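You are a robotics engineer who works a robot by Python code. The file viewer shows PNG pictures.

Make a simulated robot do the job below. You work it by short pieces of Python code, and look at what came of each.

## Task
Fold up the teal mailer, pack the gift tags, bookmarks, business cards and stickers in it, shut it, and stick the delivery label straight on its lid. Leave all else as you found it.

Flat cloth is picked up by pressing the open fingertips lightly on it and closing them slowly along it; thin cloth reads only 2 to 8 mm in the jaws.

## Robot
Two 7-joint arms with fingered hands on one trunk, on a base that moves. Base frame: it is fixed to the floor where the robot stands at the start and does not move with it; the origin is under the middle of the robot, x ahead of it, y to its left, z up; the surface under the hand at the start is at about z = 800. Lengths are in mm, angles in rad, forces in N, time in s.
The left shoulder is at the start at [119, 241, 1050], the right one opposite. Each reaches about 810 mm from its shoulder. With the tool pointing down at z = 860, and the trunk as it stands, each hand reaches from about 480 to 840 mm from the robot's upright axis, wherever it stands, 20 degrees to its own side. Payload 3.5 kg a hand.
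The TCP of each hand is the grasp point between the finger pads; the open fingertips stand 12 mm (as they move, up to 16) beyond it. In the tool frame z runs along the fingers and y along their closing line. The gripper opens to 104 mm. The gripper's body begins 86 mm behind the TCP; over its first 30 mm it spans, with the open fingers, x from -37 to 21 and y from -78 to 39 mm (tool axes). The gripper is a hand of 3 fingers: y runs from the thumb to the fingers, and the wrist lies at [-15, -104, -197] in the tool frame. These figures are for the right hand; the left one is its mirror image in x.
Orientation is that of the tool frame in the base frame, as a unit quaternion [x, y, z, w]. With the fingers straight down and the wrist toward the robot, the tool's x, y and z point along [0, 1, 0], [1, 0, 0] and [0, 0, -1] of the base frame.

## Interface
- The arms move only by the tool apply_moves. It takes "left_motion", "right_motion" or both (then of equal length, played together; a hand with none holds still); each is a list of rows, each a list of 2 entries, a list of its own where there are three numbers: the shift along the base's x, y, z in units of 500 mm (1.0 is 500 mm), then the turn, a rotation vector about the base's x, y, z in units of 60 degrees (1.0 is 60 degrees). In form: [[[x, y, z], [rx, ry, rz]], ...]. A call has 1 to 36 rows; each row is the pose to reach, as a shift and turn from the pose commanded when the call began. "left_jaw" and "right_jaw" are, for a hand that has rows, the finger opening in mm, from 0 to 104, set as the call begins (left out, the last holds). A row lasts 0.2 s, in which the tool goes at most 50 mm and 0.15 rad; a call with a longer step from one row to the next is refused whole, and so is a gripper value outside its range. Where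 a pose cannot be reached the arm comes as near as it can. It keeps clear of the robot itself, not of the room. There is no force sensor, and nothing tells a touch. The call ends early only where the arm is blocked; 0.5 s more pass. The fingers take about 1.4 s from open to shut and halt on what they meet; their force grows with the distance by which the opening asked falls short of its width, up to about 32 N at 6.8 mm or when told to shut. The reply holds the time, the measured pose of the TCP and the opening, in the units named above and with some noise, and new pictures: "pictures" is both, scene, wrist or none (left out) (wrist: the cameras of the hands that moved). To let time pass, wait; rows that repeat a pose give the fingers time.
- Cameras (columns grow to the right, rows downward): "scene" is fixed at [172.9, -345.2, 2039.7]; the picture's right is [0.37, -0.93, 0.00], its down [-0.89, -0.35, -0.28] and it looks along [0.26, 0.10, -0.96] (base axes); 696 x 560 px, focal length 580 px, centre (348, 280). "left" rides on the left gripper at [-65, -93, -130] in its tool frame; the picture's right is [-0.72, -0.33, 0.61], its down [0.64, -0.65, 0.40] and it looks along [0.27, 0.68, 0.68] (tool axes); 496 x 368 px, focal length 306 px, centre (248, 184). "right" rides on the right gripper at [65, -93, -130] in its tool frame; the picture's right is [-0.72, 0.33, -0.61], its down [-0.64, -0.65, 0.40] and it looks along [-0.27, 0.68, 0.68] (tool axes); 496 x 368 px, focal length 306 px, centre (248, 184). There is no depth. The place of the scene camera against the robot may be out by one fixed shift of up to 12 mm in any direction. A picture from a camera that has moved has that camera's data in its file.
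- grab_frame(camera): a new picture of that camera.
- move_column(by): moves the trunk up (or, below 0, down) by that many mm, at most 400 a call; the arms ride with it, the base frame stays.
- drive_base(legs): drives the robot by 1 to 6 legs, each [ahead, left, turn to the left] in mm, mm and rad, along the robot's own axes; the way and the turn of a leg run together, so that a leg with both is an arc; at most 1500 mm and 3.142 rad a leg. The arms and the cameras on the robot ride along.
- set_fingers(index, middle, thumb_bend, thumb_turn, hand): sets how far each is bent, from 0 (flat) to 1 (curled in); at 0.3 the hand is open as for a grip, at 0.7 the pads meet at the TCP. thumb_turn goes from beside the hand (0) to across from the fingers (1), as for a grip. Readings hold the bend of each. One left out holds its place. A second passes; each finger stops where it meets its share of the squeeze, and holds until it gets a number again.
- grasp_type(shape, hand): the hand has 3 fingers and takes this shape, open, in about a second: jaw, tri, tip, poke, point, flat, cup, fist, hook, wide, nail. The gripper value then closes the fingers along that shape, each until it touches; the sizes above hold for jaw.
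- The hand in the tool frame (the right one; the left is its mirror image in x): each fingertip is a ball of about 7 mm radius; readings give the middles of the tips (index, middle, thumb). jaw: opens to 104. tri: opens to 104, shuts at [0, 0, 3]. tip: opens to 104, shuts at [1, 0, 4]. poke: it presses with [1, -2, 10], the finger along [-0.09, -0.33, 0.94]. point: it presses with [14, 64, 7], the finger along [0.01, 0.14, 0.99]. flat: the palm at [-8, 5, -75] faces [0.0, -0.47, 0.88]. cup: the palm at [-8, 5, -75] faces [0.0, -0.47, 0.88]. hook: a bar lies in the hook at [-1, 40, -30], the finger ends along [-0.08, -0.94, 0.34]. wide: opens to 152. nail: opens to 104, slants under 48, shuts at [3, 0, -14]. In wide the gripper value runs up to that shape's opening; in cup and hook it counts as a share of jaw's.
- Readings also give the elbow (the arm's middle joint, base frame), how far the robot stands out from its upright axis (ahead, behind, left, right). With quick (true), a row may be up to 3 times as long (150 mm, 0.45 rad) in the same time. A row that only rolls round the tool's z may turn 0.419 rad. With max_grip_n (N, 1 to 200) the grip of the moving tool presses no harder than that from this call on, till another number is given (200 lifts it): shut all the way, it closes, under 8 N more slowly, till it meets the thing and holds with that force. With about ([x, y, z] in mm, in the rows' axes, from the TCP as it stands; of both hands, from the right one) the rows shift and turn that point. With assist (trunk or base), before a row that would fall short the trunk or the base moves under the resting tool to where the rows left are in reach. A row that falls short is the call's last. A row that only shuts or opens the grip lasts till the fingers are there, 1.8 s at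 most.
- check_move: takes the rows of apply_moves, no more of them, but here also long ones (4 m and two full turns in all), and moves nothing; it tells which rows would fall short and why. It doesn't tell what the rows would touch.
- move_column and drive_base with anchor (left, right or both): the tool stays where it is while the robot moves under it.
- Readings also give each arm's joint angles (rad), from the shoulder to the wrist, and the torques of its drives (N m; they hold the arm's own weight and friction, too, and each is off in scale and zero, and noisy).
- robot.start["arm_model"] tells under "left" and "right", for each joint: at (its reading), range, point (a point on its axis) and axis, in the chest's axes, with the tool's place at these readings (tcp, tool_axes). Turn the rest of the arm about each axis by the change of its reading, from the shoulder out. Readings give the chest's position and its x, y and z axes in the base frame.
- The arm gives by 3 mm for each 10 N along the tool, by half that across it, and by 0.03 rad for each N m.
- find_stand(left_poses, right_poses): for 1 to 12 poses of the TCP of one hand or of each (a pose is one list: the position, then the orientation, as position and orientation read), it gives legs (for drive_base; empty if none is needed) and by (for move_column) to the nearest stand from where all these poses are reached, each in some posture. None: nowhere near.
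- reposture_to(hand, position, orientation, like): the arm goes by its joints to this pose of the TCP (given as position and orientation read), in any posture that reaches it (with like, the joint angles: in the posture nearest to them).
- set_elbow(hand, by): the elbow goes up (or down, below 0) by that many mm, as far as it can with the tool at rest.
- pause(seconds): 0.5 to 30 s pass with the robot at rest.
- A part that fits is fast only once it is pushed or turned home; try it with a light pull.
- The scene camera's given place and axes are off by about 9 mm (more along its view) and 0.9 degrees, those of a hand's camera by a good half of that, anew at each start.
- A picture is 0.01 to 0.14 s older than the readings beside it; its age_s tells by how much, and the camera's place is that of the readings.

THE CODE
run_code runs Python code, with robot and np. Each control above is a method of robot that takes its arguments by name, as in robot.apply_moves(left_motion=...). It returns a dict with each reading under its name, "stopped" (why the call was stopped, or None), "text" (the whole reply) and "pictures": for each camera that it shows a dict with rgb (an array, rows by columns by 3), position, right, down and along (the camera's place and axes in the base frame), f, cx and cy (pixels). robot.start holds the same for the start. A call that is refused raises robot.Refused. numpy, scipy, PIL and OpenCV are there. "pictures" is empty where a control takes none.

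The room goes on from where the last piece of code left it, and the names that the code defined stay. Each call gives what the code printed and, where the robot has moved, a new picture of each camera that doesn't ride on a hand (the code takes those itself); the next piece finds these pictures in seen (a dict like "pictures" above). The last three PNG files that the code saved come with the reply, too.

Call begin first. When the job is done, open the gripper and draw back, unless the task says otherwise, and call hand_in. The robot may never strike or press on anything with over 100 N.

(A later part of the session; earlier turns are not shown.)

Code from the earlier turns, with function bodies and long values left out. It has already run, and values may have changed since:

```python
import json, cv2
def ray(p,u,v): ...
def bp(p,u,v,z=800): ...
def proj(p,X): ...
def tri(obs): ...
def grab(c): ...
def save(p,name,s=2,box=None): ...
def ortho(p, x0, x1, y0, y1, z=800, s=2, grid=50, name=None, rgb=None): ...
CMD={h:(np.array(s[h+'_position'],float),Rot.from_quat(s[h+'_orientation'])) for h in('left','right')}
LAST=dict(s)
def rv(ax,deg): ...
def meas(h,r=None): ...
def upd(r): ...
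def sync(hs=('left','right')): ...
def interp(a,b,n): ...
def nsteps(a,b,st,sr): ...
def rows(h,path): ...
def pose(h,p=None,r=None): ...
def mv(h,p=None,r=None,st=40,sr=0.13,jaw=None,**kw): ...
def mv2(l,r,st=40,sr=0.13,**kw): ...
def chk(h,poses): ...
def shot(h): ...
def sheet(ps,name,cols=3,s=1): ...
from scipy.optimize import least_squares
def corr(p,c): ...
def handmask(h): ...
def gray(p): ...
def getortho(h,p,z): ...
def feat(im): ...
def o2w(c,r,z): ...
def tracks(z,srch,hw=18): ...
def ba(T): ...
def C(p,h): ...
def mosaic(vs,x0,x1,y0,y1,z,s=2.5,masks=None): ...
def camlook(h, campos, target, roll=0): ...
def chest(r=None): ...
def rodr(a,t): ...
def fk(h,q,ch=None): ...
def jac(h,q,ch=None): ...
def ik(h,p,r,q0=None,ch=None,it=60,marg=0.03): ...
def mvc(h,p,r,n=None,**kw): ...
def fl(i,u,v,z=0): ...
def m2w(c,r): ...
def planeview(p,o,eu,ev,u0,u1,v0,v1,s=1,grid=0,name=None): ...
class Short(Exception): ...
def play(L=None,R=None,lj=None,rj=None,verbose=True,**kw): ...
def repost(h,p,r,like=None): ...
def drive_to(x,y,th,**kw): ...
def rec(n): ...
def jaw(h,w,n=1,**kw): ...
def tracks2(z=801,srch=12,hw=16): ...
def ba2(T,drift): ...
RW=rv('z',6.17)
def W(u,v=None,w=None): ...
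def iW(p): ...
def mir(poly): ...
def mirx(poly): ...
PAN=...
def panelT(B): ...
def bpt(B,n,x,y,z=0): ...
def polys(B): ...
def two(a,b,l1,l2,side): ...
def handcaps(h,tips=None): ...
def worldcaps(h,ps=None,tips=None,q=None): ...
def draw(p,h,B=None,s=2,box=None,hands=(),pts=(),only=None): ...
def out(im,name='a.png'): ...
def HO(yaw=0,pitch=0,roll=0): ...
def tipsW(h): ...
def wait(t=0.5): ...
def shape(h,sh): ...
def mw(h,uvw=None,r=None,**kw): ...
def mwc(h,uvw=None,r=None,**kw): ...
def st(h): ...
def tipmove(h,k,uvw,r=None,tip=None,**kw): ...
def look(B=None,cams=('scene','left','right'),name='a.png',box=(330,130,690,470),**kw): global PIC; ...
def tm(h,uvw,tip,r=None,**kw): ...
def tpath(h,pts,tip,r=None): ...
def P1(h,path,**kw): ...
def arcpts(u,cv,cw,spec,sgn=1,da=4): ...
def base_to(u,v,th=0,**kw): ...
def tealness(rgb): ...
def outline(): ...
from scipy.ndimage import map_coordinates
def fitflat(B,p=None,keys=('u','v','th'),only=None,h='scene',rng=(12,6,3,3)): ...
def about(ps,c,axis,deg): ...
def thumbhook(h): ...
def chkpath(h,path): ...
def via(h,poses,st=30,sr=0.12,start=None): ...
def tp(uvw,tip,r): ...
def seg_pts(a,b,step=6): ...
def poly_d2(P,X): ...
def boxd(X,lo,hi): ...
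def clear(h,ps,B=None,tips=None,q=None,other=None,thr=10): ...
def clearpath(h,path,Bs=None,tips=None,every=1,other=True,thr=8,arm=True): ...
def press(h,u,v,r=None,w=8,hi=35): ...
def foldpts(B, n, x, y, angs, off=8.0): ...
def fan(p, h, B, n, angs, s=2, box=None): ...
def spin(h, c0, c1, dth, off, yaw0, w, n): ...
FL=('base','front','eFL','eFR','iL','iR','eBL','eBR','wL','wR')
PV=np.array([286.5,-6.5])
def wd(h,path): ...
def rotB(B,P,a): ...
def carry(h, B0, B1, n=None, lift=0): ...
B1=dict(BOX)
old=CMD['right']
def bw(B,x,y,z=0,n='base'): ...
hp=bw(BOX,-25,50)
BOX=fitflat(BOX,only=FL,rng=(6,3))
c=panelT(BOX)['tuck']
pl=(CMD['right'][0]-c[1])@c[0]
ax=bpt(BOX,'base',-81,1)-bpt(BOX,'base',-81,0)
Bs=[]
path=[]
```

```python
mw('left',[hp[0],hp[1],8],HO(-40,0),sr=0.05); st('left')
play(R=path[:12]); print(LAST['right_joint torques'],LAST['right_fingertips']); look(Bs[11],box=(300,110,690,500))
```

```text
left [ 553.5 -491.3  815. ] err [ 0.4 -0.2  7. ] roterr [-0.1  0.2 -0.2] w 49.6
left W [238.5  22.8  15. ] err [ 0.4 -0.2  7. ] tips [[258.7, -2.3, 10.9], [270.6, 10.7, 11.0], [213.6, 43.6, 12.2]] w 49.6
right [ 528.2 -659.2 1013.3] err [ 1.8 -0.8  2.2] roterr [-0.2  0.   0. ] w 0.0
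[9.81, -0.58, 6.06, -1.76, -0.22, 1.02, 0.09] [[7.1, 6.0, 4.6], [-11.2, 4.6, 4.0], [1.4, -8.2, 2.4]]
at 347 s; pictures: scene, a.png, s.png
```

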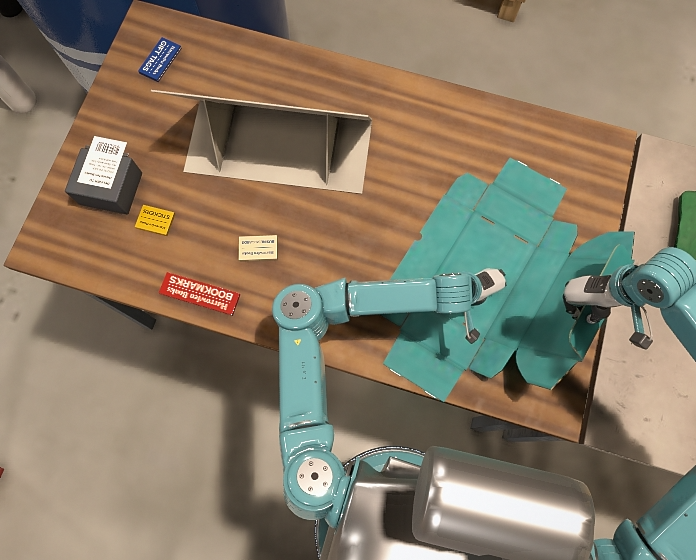

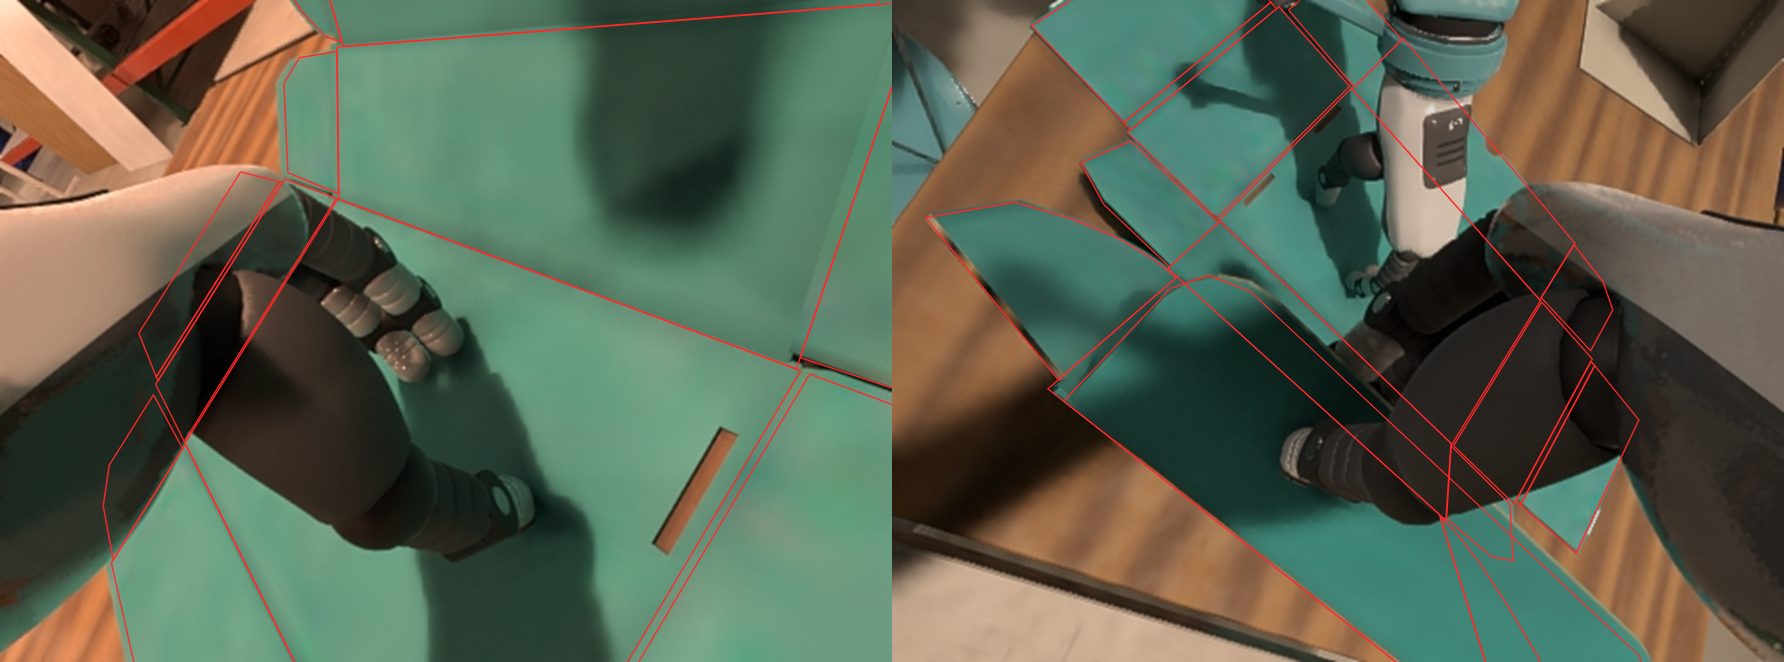

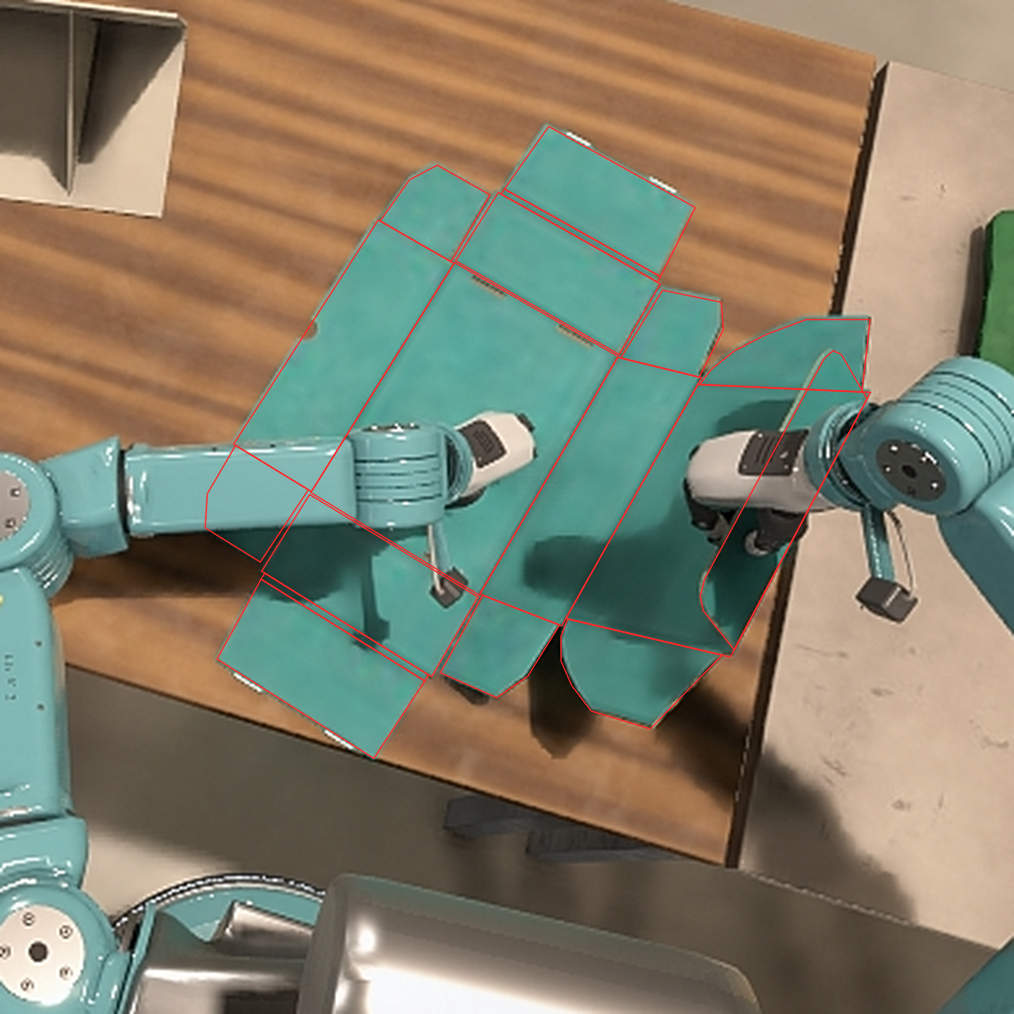

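```python
r0=HO(77.4,0)
def st1(b,l,t,rot):
    B=dict(BOX);B.update(back=b,lid=l,tuck=t); return (bpt(B,'tuck',*pl),rv(ax,rot)*r0),B
fw=[st1(b,19+(b-36)*0.05,81-(b-36)*0.4,23+(b-36)*0.2) for b in np.arange(39,76,3.)]
bk=[st1(75-35*t,21*(1-t),65+13*t,31-10*t) for t in np.linspace(0.1,1,10)]
pp=[x[0] for x in fw+bk]; print(wd('right',pp))
if chkpath('right',pp):
    play(R=[x[0] for x in fw]); a=shot('scene'); a2=shot('right')
    play(R=[x[0] for x in bk]); jaw('right',50); 
    mv('right',CMD['right'][0]-CMD['right'][1].apply([0,0,60]))
    BOX=bk[-1][1]; look(box=(300,110,690,500)); sheet([draw(a,'scene',fw[-1][1],2,(300,110,690,500))],'b.png',1)
```

```text
(446, 585)
right [ 551.7 -502.7 1049.3] err [-1.4 -1.9  1.5] roterr [-0.6 -0.3 -0.4] w 0.0
NOTE: ['right hand out of reach, approached as far as the arm can: row 1 (row 1: joint 2 at its end (1 is at the shoulder); short by 16.0 mm and 0.017 rad)']
STOPPED: None
right [ 550.8 -506.4 1051.6] target [ 519.6 -698.6  997.7] [2.271, -0.393, -1.449, 0.133, 1.77, -1.895, -0.744]
Traceback (most recent call last):
  File "code58", line 10, in <module>
    play(R=[x[0] for x in bk]); jaw('right',50);
    ~~~~^^^^^^^^^^^^^^^^^^^^^^
  File "code17", line 28, in play
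    sync([h for h in P if P[h]]); raise Short()
                                  ^^^^^^^^^^^^^
Short
at 352 s; pictures: scene
```

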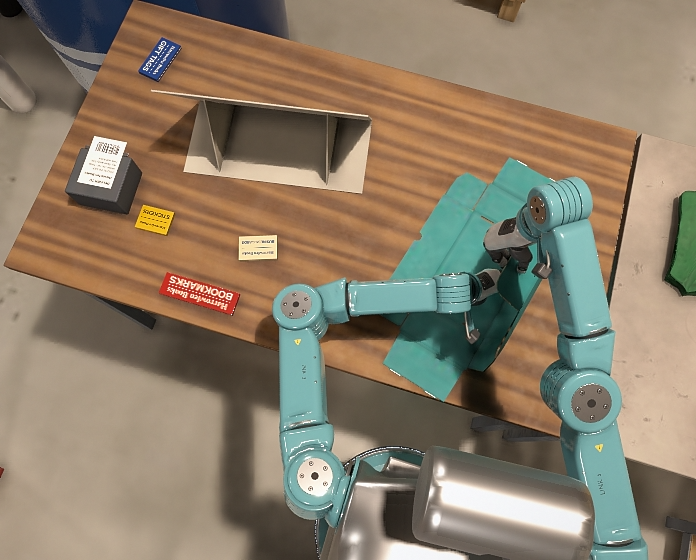

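```python
print(iW(LAST['right_elbow']),iW(fk('right',LAST['right_joint angles'])[2]))
r=upd(robot.set_elbow(hand='right',by=-60)); print(r['text'][-300:]); print(LAST['right_joint angles'],iW(LAST['right_elbow'])); sync(['right'])
print(chkpath('right',[x[0] for x in bk]))
```

```text
[ 24.8 -98.8 367.8] [[-217.2 -173.4  254.3]
 [-217.4 -240.4  254.3]
 [-141.1 -206.   288.7]
 [  25.6  -99.3  367.5]
 [ 109.9  -79.5  403.3]
 [ 258.2   14.9  473.5]
 [ 258.    20.7  418.8]]
proached as far as the arm can: row 1
trunk travel left (down, up): [-154.0, 601.0]
robot x, y, heading: [-14.4, -574.3, 0.107]
stands out: [641.0, 240.0, 422.0, 310.0]
chest position: [84.2, -564.8, 1059.8]
chest axes: [[0.9568, 0.1008, -0.2728], [-0.1047, 0.9945, 0.0002], [0.2713, 0.0283, 0.9621]]
[2.272, -0.396, -1.47, 0.127, 1.789, -1.894, -0.745] [ 27.4 -97.7 367.5]
True
at 353 s; pictures: scene
```

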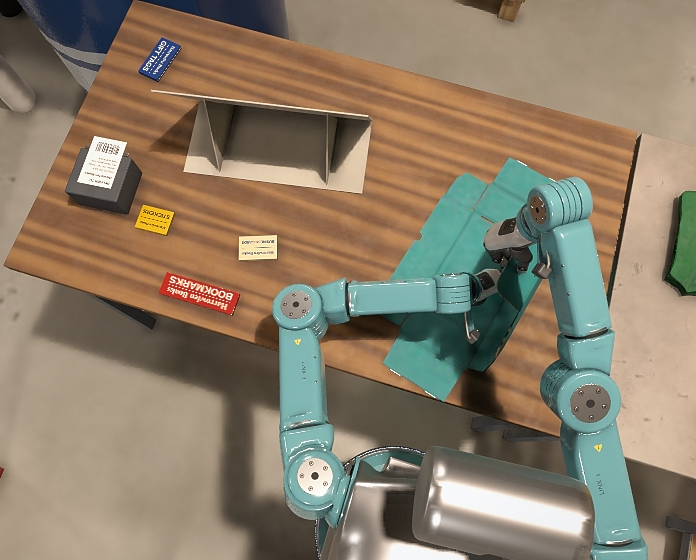

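```python
q=np.array(LAST['right_joint angles'])
for j4 in (0.035,0.13,0.2,0.25,0.3,0.4,0.6):
    q2=q.copy();q2[3]=j4;P=fk('right',q2)[2];print(j4,np.linalg.norm(P[5]-P[1]).round(1))
print(wd('right',[CMD['right']]),[wd('right',[x[0]])[0] for x in bk])
try:
    play(R=interp(CMD['right'],bk[0][0],4)); print(LAST['right_joint angles'])
except Short: pass
```

```text
0.035 581.0
0.13 582.6
0.2 582.9
0.25 582.7
0.3 582.1
0.4 579.9
0.6 571.2
(582, 582) [571, 556, 541, 526, 511, 497, 483, 470, 457, 445]
right [ 549.6 -523.5 1051.7] err [ 0.  -1.8  0.4] roterr [ 0.1 -0.  -0.2] w 0.0
[2.398, -0.148, -1.965, 0.63, 2.36, -1.672, -0.593]
at 355 s; pictures: scene
```

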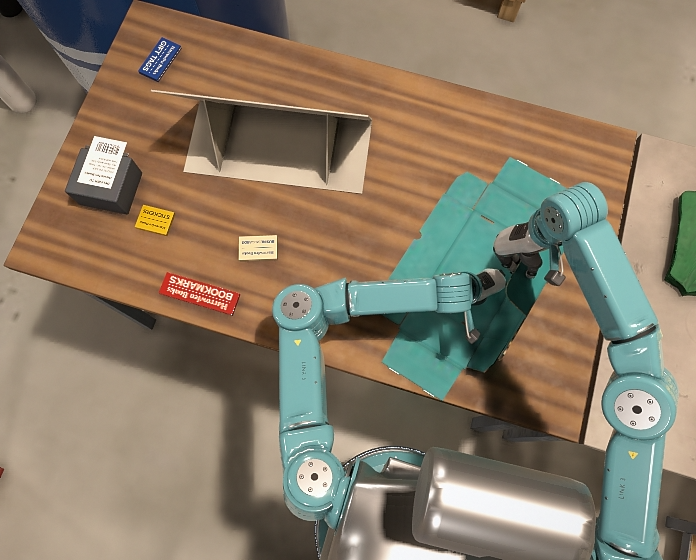

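```python
play(R=[x[0] for x in bk[1:]]); print(LAST['right_joint angles']); jaw('right',50)
mv('right',CMD['right'][0]-CMD['right'][1].apply([0,0,60]))
mwc('right',[80,-330,230],HO(70,0))
BOX=bk[-1][1]
BOX=fitflat(BOX,only=FL,keys=('u','v','th','back','lid'),rng=(8,5,3))
look(box=(300,110,690,500))
```

```text
right [ 518.8 -698.7  997.8] err [-0.8 -0.1  0.1] roterr [ 0.5 -0.1  0. ] w 0.0
[2.478, 0.667, -1.929, 1.604, 2.21, -1.368, -0.501]
right [ 522.6 -678.6 1054.1] err [-0.6 -1.2  0.4] roterr [ 0.5 -0.1 -0.1] w 49.4
right [ 435.4 -859.5 1029.3] err [ 1.6 -0.4 -0.7] roterr [ 0.5 -0.3  0. ] w 49.4
fit {'u': 294.6, 'v': 36.4, 'th': 74.1, 'back': 28.4, 'lid': 16.6} n 200 med 0.46
at 362 s; pictures: scene, a.png, s.png
```

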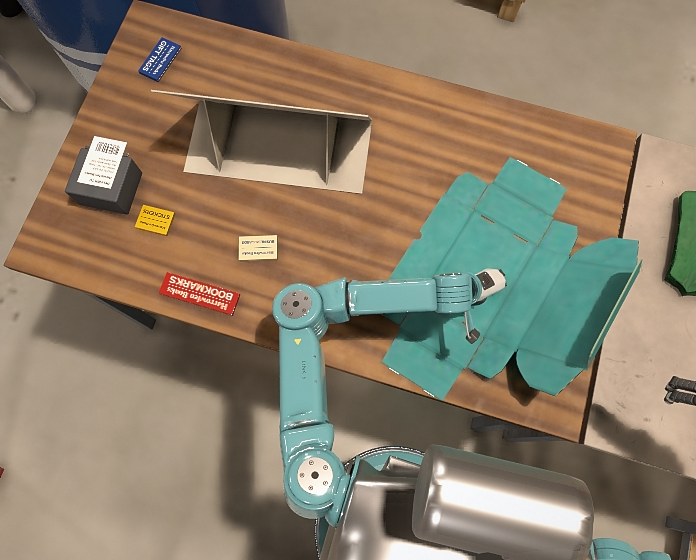

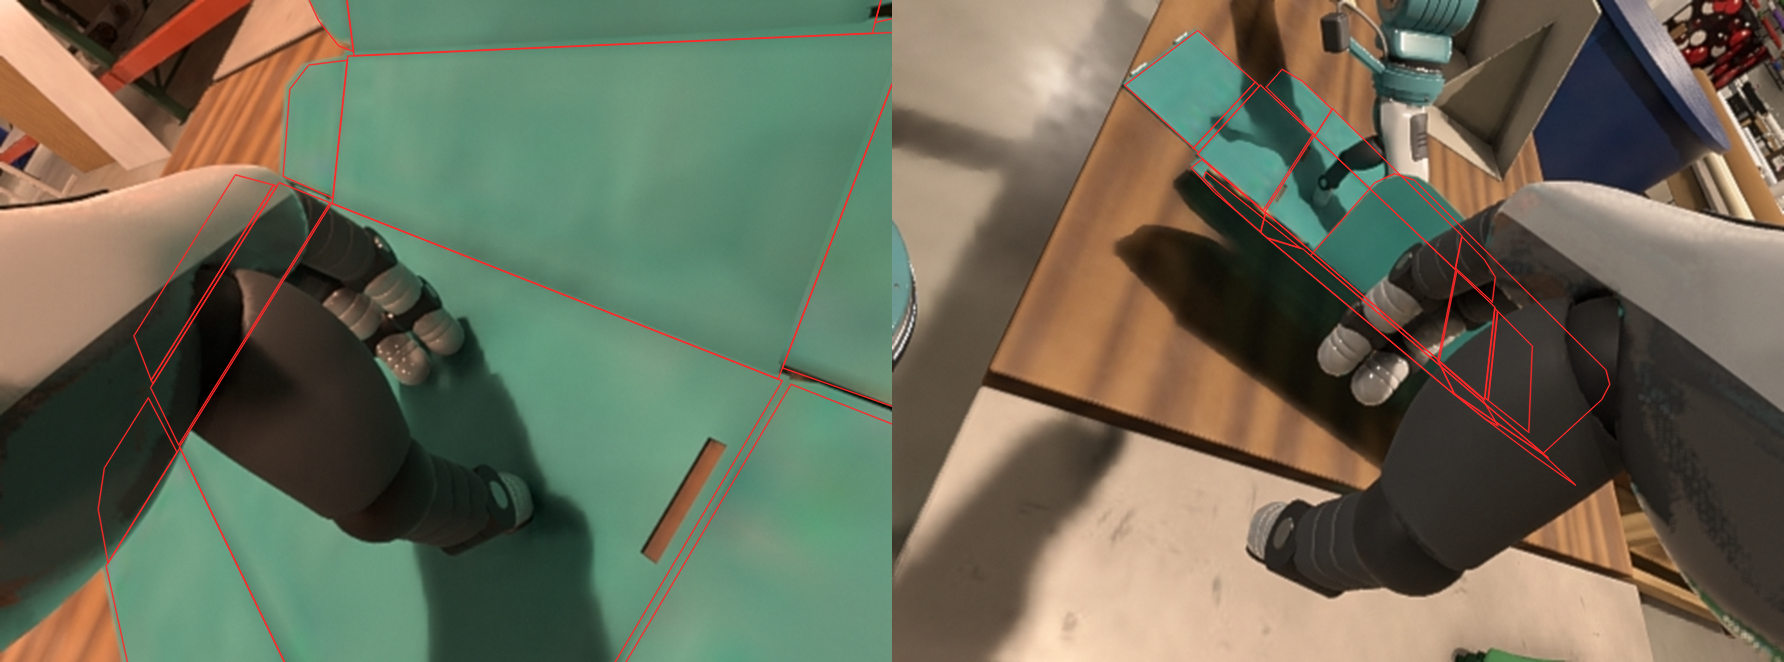

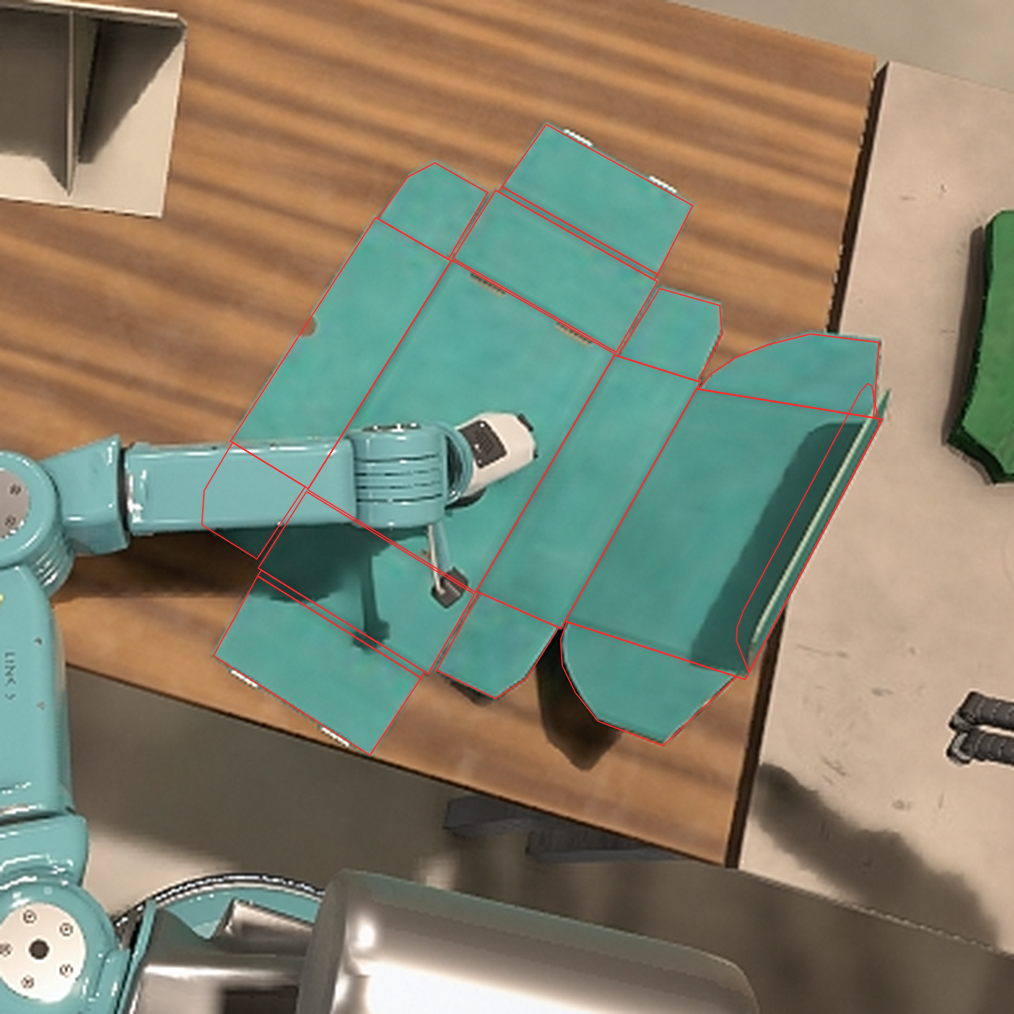

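```python
BOX['tuck']=58
mw('left',[hp[0],hp[1],60],st=15,verbose=False)
mw('left',[200,130,130],HO(-70,-15),verbose=False)
jaw('left',104); upd(robot.set_fingers(index=0.08,middle=0.12,hand='left')); wait(); print(LAST['left_fingertips'])
shape('right','flat'); wait(); print(LAST['right_fingertips'])
LT=np.array(LAST['left_fingertips']); RT=np.array(LAST['right_fingertips'])
BOX=fitflat(BOX,only=FL,keys=('u','v','th','back','lid'),rng=(5,3))
def inB(B,X,n='base'):
    Rm,t=panelT(B)[n]; return (np.array(X)-t)@Rm
RH=HO(-95,-45); hpz=tp(bw(BOX,55,65,9),LT[2],RH)
print('blocker tips',inB(BOX,hpz[0]+RH.apply(LT)),wd('left',[hpz]))
def lidblock(B,b,bx,bz):
    # lid angle when it rests against the blocker
    cx,cz=-81-77*np.cos(np.radians(b)),77*np.sin(np.radians(b))
    d=np.hypot(bx-cx,bz-cz); a=np.degrees(np.arctan2(bz-cz,-(bx-cx)))-np.degrees(np.arcsin(9/d))
    return min(B['lid'],a-b)
blk=inB(BOX,hpz[0]+RH.apply(LT[0])); print([(b,round(lidblock(BOX,b,blk[0],blk[2]))) for b in(80,90,100,110,120,130,135)])
```

```text
[[-10.6, 85.2, -11.9], [11.3, 88.7, -5.2], [0.3, -59.7, 1.3]]
[[11.3, 95.3, -25.3], [-11.2, 106.5, -19.7], [40.2, 57.1, -47.0]]
fit {'u': 294.7, 'v': 36.3, 'th': 74.1, 'back': 28.5, 'lid': 16.6} n 199 med 0.46
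blocker tips [[-37.6  58.8 122.8]
 [-41.5  35.2 118.5]
 [ 55.   65.    9. ]] (511, 511)
[(80, 17), (90, 17), (100, 13), (110, -11), (120, -34), (130, -53), (135, -62)]
at 369 s; pictures: scene
```

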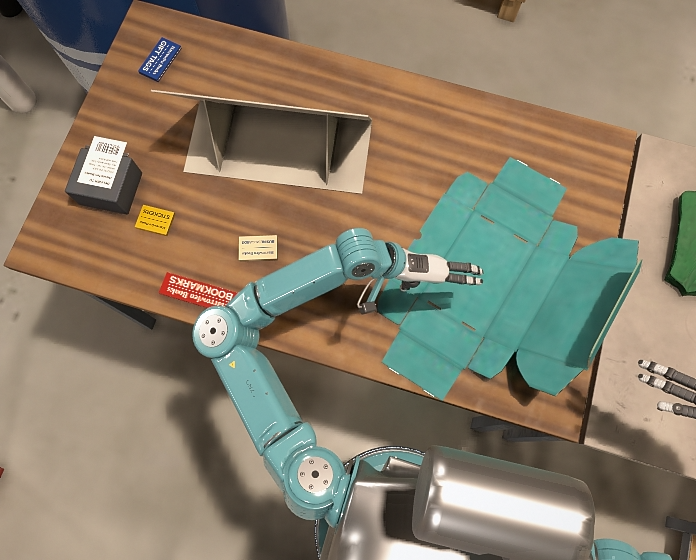

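```python
RH=HO(-95,-45)
lp=via('left',[tp(bw(BOX,62,62,60),LT[2],RH),tp(bw(BOX,60,62,16),LT[2],RH)],st=20)
if chkpath('left',lp):
    clearpath('left',lp,BOX,every=2); P1('left',lp); tm('left',bw(BOX,60,62,2),LT[2],st=4); st('left'); print(LAST['left_fingertips'],LAST['left_joint angles'])
blk=inB(BOX,W(tipsW('left')[1])); print(blk)
def stage2(b):
    B=dict(BOX);B['back']=b;B['lid']=lidblock(BOX,b,blk[0],blk[2]);return B
angs=np.arange(24,134.1,5); Bs=[stage2(max(b,28.5)) for b in angs]
path=[]
for b in angs:
    B=stage2(b); r_=HO(72,-20+10*np.clip((b-60)/70,0,1)); path.append((bpt(B,'back',-143,42,-8.5)-r_.apply(RT[1]),r_))
p0=path[0]
pre=via('right',[(p0[0]+RW.apply(rv('z',72).apply([-190,0,150])),p0[1]),(p0[0]+RW.apply(rv('z',72).apply([-160,0,25])),p0[1]),(p0[0]+RW.apply(rv('z',72).apply([-40,0,5])),p0[1]),p0],st=25)
print(wd('right',pre+path),chkpath('right',pre+path)); clearpath('right',pre,BOX,thr=15); clearpath('right',path,Bs,every=2,thr=15); print(clear('left',meas('left'),Bs[-1],thr=20))
```

```text
left clear: {'thtip-base': (7.7, 8)}
left [ 559.1 -444.6  861.3] err [ 1.7 -1.1  1.4] roterr [-0.2  0.3 -0.2] w 133.1
left W [249.2  72.   53.6] err [1.6 2.2 7.7] tips [[234.4, 20.9, 123.8], [255.1, 11.3, 119.2], [252.8, 110.6, 12.8]] w 129.1
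[[-10.2, 86.4, -13.9], [11.3, 88.7, -5.2], [0.2, -56.2, 2.2]] [1.21, 0.508, -0.799, 1.161, 2.276, -1.29, -1.403]
[-34.8  31.2 118.4]
(377, 410) True
right clear: {'f1tip-back': (5.1, 17), 'f1tip-lid': (7.7, 17), 'f0tip-back': (8.2, 17), 'f0tip-lid': (8.2, 17), 'th-table': (8.9, 17), 'f0-lid': (9.7, 17), 'f1tip-table': (10.7, 17), 'f0tip-table': (12.1, 17), 'thtip-table': (14.4, 17)}
right clear: {'f1tip-back': (0.2, 4), 'f1tip-lid': (4.0, 2), 'f0tip-back': (5.0, 2), 'f0tip-lid': (5.0, 2), 'th-table': (8.9, 0), 'f0-lid': (9.7, 0), 'f1tip-table': (10.7, 0), 'f0tip-table': (12.1, 0), 'thtip-table': (14.4, 0)}
{('f0tip', 'lid'): 5.3, ('f1tip', 'lid'): 0.8, ('thtip', 'table'): 5.3, ('thtip', 'base'): 3.8, ('thtip', 'front'): 15.9}
at 373 s; pictures: scene
```

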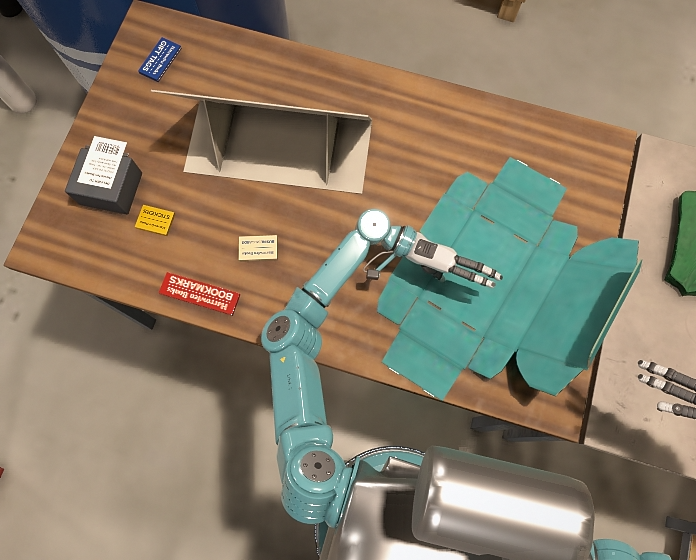

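```python
P1('right',pre); P1('right',path[1:16]); st('left'); print(angs[15],LAST['right_fingertips'],LAST['right_joint torques'])
look(Bs[15],box=(300,110,690,500))
```

```text
right [ 514.3 -692.5  761.4] err [ 1.8  0.4 -1.9] roterr [ 0.3 -0.  -0.1] w 0.1
right [ 522.  -638.5  815.1] err [ 0.1 -1.3 -2.6] roterr [ 0.6 -0.  -0.2] w 0.1
left W [249.5  71.7  53.7] err [1.9 1.9 7.8] tips [[234.8, 20.2, 124.4], [255.2, 10.8, 119.1], [252.9, 109.6, 12.7]] w 129.0
99.0 [[11.3, 95.3, -25.3], [-10.7, 108.2, -21.7], [40.2, 57.1, -47.0]] [8.79, -1.46, 7.93, 1.43, 0.71, 0.89, 0.19]
at 380 s; pictures: scene, a.png, s.png
```

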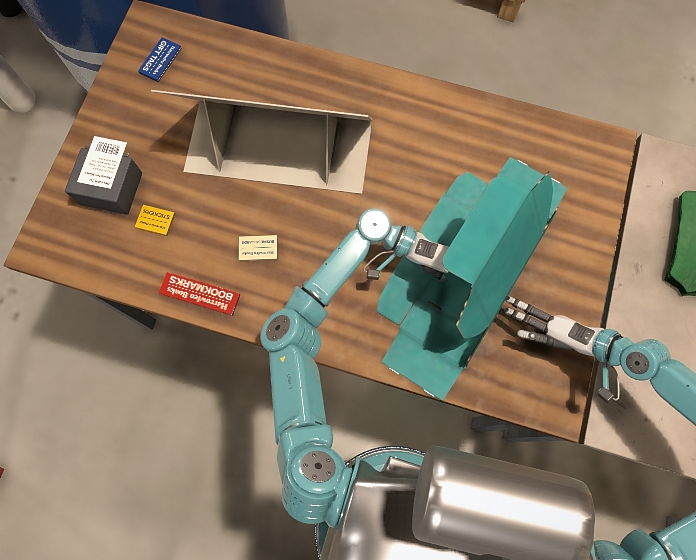

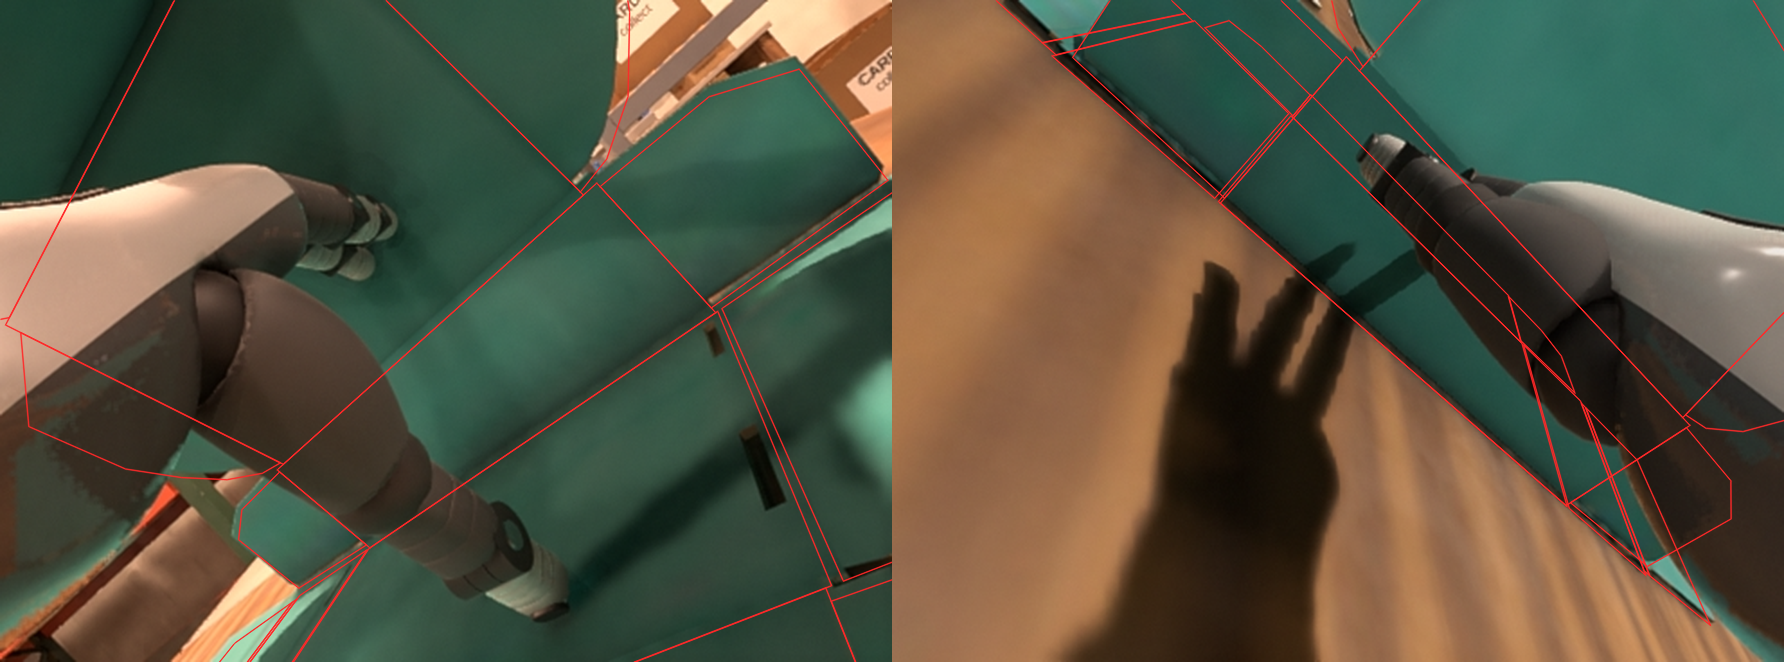

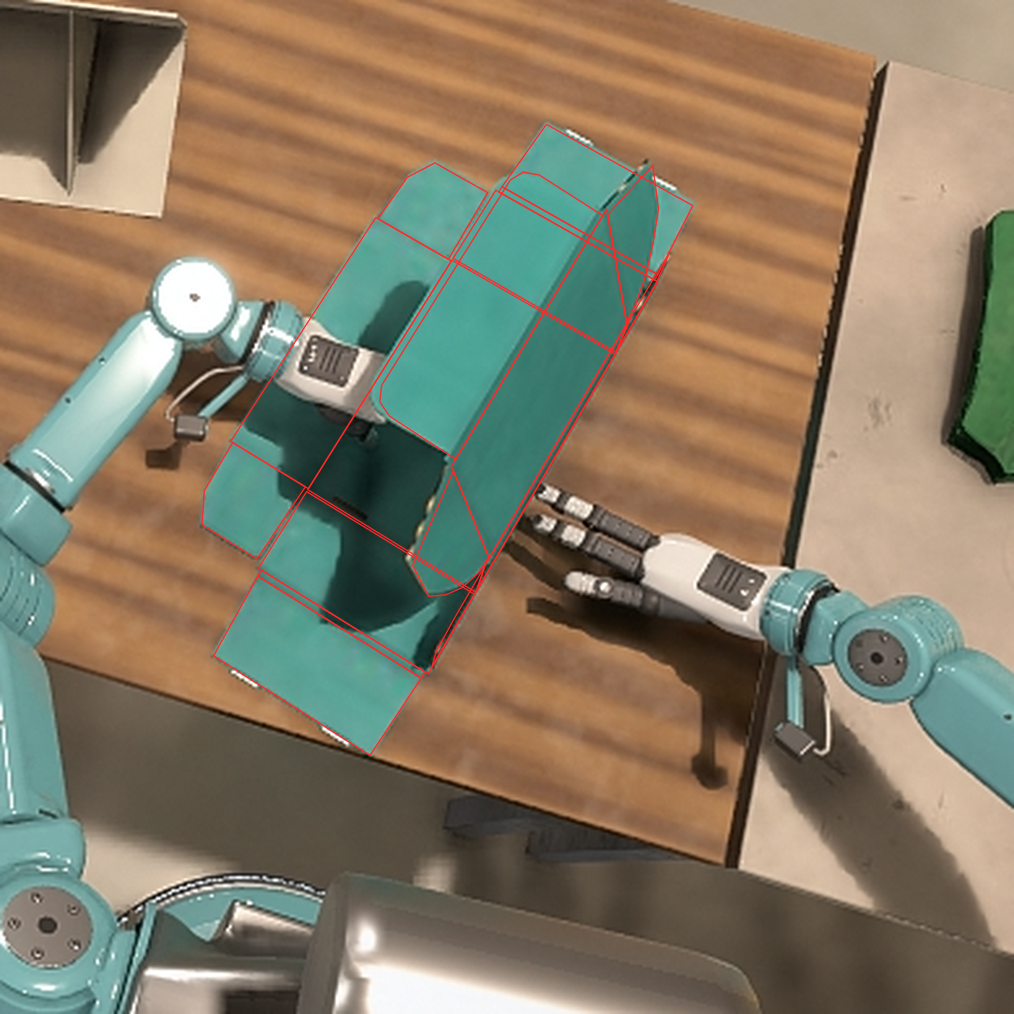

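```python
P1('right',path[16:22]); st('left'); st('right'); print(angs[21],LAST['right_fingertips'],LAST['right_joint torques'])
a=shot('left'); b=shot('right'); Bx=Bs[21]
P1('right',path[20:10:-1]); mv('right',CMD['right'][0]+RW.apply(rv('z',72).apply([-50,0,10])))
B=dict(BOX);B.update(back=85,lid=-10)
sheet([draw(a,'left',Bx,1.8),draw(b,'right',Bx,1.8)],'b.png',2)
look(B,box=(300,110,690,500))
```

```text
right [ 525.8 -615.   817.4] err [-0.7 -5.4  1.3] roterr [ 1.9 -0.4 -0.3] w 0.1
left W [248.7  74.   54.4] err [1.1 4.2 8.5] tips [[234.8, 22.4, 125.2], [255.2, 12.5, 118.3], [252.4, 112.6, 14.1]] w 129.3
right W [197.7 -97.2  17.4] err [-1.3 -5.3  1.3] tips [[214.6, -10.2, 62.1], [238.5, -7.9, 58.0], [174.0, -41.0, 75.4]] w 0.1
129.0 [[11.3, 95.3, -25.3], [-10.7, 104.0, -19.2], [40.2, 57.1, -47.0]] [7.81, -4.8, 9.14, 2.44, 0.76, 1.46, 0.18]
right [ 519.6 -657.4  807.2] err [ 0.8 -1.4 -2.3] roterr [0.5 0.1 0.1] w 0.1
right [ 508.4 -706.1  818.7] err [-0.1 -1.2 -0.8] roterr [ 0.6 -0.   0.1] w 0.1
at 385 s; pictures: scene, b.png, a.png, s.png
```

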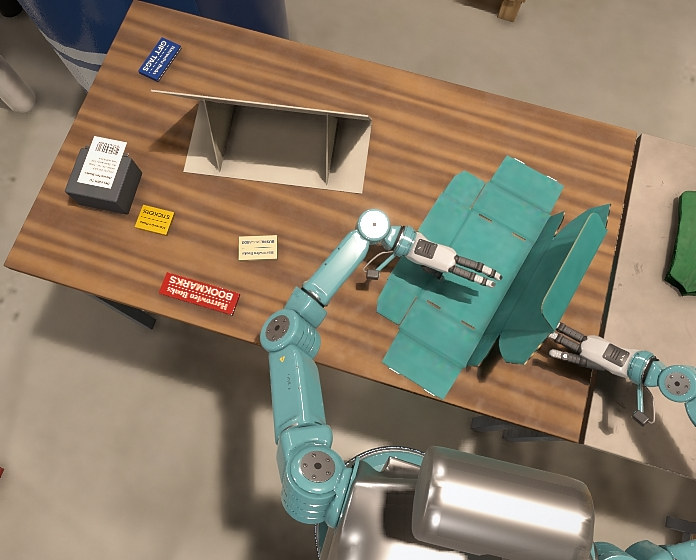

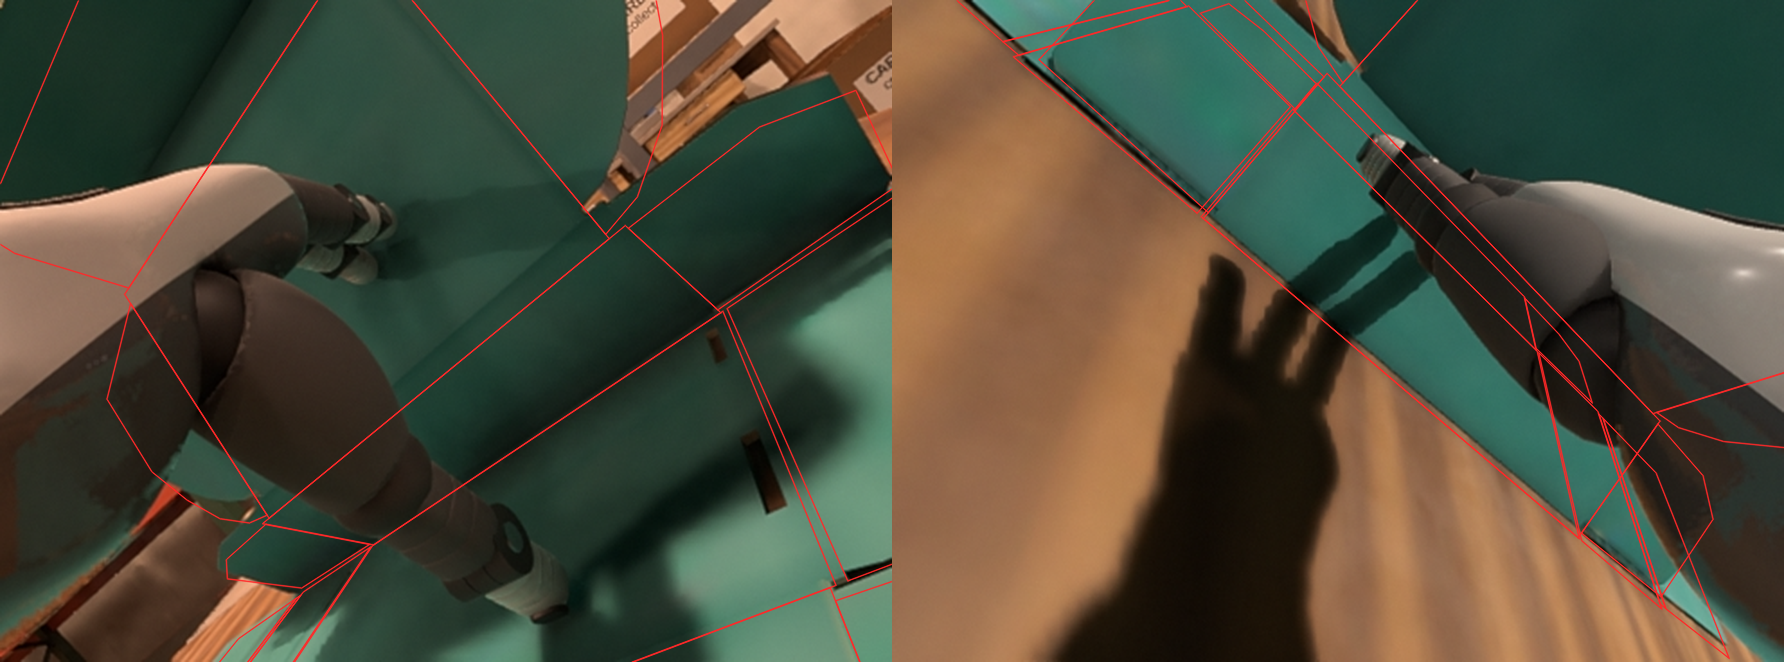

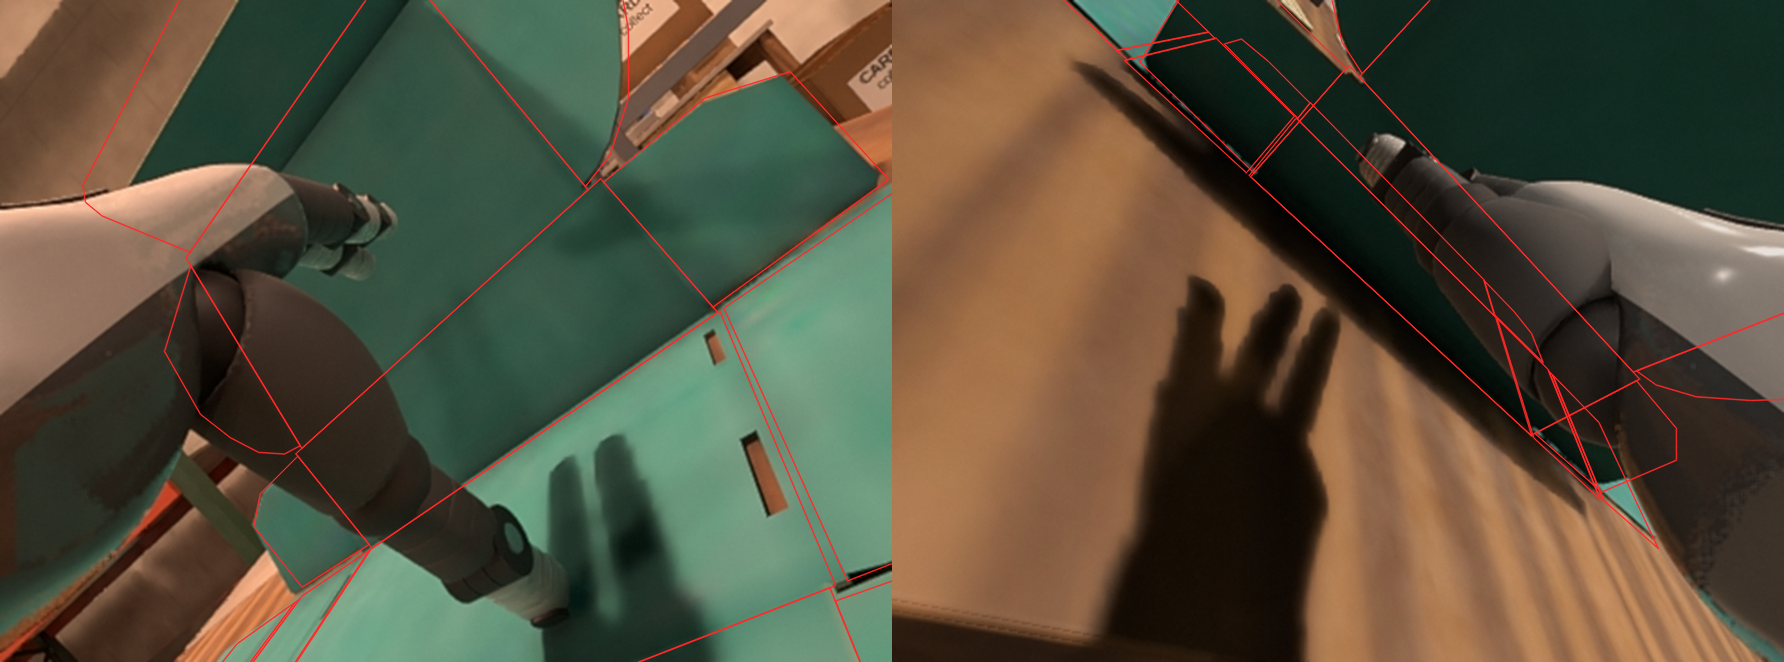

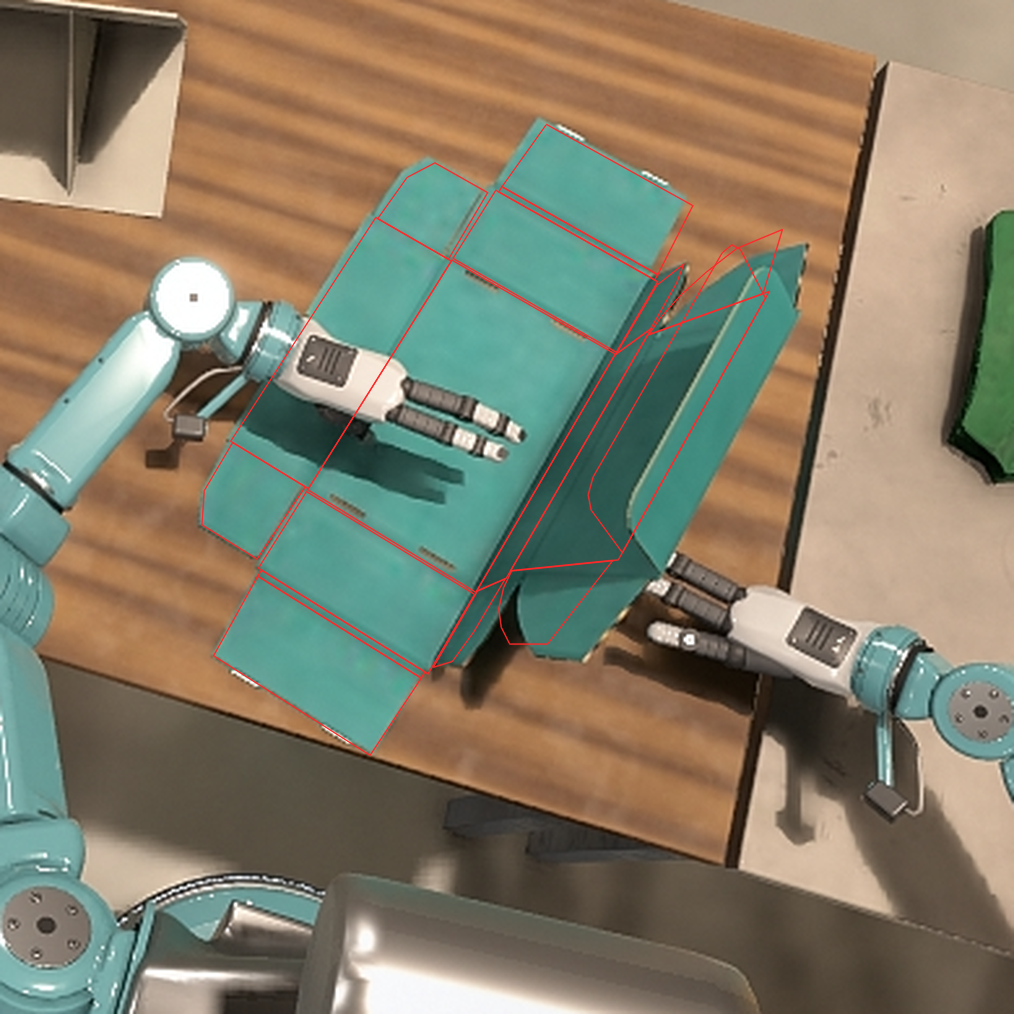

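```python
def snap(cams=('scene','left','right')):
    o=[]
    for c in cams:
        p=shot(c); p['cam']=c; p['caps']=sum([worldcaps(h,q=LAST[h+'_joint angles']) for h in('left','right')],[]); o.append(p)
    return o
def outline2():
    S=[];allp={n:np.array(PAN[n][3],np.float32) for n in PAN}
    for n,P in allp.items():
        cen=P.mean(0)
        for i in range(len(P)):
            a,b=P[i],P[(i+1)%len(P)];L=np.linalg.norm(b-a);e=(b-a)/L;nr=np.array([e[1],-e[0]])
            if nr@((a+b)/2-cen)<0: nr=-nr
            for t in np.arange(4,L-3,7):
                x=a+e*t; y=x+nr*4
                ins=[m for m,Q in allp.items() if m!=n and cv2.pointPolygonTest(Q,(float(y[0]),float(y[1])),True)>-1.5]
                hinge=any(PAN[m][0]==n or PAN[n][0]==m for m in ins)
                if not hinge: S.append((n,x,e))
    return S
OUT2=outline2()
def visible(B,X,q,caps,own):
    o=q['position'];vis=np.ones(len(X),bool);D=X-o;L=np.linalg.norm(D,axis=1);Dn=D/L[:,None]
    for n,(Rm,t) in panelT(B).items():
        ol=(o-t)@Rm;dl=Dn@Rm;s_=-ol[2]/(dl[:,2]+1e-9);hit=ol[None,:2]+dl[:,:2]*s_[:,None]
        vis&=~((s_>0)&(s_<L-4)&(poly_d2(PAN[n][3],hit)<1.0)&(own!=n))
    for n,a,b,r_ in caps:
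        for c in seg_pts(a,b,r_*0.8):
            if np.linalg.norm(c-o)<r_+25: continue
            s_=Dn@(c-o);vis&=~((s_>0)&(s_<L)&(np.linalg.norm(o+Dn*s_[:,None]-c,axis=1)<r_*1.15+3))
    return vis
def fitmv(B,ps,keys,only=None,rng=(10,6,4,3),verbose=True):
    B=dict(B);S=[x for x in OUT2 if only is None or x[0] in only];own=np.array([x[0] for x in S])
    XY=np.array([[*x[1],0] for x in S]);EE=np.array([[*x[2],0] for x in S])
    def pts(B):
        Tm=panelT(B);X=np.zeros((len(S),3));E=X.copy()
        for n in set(own): m=own==n;X[m]=XY[m]@Tm[n][0].T+Tm[n][1];E[m]=EE[m]@Tm[n][0].T
        return X,E
    Fs=[]
    for p in ps:
        l=np.log(cv2.GaussianBlur(p['rgb'].astype(np.float32),(0,0),0.6)+12);Fs.append([l[...,1]-l[...,0],0.35*l.mean(2)])
    for R_ in rng:
        X,E=pts(B);obs=[]
        for p,F in zip(ps,Fs):
            q=C(p,p['cam']);a=proj(q,X);b=proj(q,X+E);tn=b-a;tn/=np.linalg.norm(tn,axis=1)[:,None]+1e-9;nr=tn[:,::-1]*[1,-1]
            Rr=R_*(0.6 if p['cam']=='scene' else 1.3);H_,W_=p['rgb'].shape[:2]
            ok=visible(B,X,q,p['caps'],own)&((X-q['position'])@q['along']>40)&(a[:,0]>4)&(a[:,0]<W_-4)&(a[:,1]>4)&(a[:,1]<H_-4)
            t=np.arange(-Rr-1.5,Rr+1.51,0.25);xy=a[:,None]+t[None,:,None]*nr[:,None]
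            g=0
            for f in F:
                pr=map_coordinates(f,[xy[...,1]-.5,xy[...,0]-.5],order=1,mode='nearest');g=g+np.abs(pr[:,:-12]-pr[:,12:])
            k=g.argmax(1);ok&=g.max(1)>0.2
            sc=np.linalg.norm(X-q['position'],axis=1)/q['f']
            obs.append((q,ok,(a+nr*t[k+6][:,None])[ok],nr[ok],(sc/np.sqrt(sc**2*0.5+1.2))[ok]))
        x0=np.array([B.get(k,0.) for k in keys],float)
        def res(x):
            B2=dict(B);B2.update(zip(keys,x0+x));X=pts(B2)[0]
            return np.concatenate([((proj(q,X[ok])-tg)*nr).sum(1)*w for q,ok,tg,nr,w in obs]+[x*0.1])
        r=least_squares(res,np.zeros(len(keys)),loss='cauchy',f_scale=max(0.8,R_/4),jac='3-point',diff_step=None);B.update(zip(keys,map(float,x0+r.x)))
    if verbose: print('fit',{k:round(B[k],1) for k in keys},'n',[int(o[1].sum()) for o in obs],'med',np.median(np.abs(r.fun)).round(2))
    return B
SB=(300,110,690,500)
def show(B,ps,box=None,**kw):
    ims=[draw(p,p['cam'],B,1.8,**kw) for p in ps if p['cam']!='scene']
    if ims: sheet(ims,'a.png',min(2,len(ims)))
    for p in ps:
        if p['cam']=='scene': out(draw(p,'scene',B,2.6,box or SB,**kw),'s.png')
ps=snap(); B.update(back=76,lid=-8,tuck=62)
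BOX=fitmv(B,ps,('u','v','th','back','lid','tuck')); show(BOX,ps)
```

```text
fit {'u': 296.8, 'v': 39.8, 'th': 75.0, 'back': 75.4, 'lid': -7.4, 'tuck': 66.0} n [342, 108, 50] med 0.68
at 385 s; pictures: a.png, s.png
```

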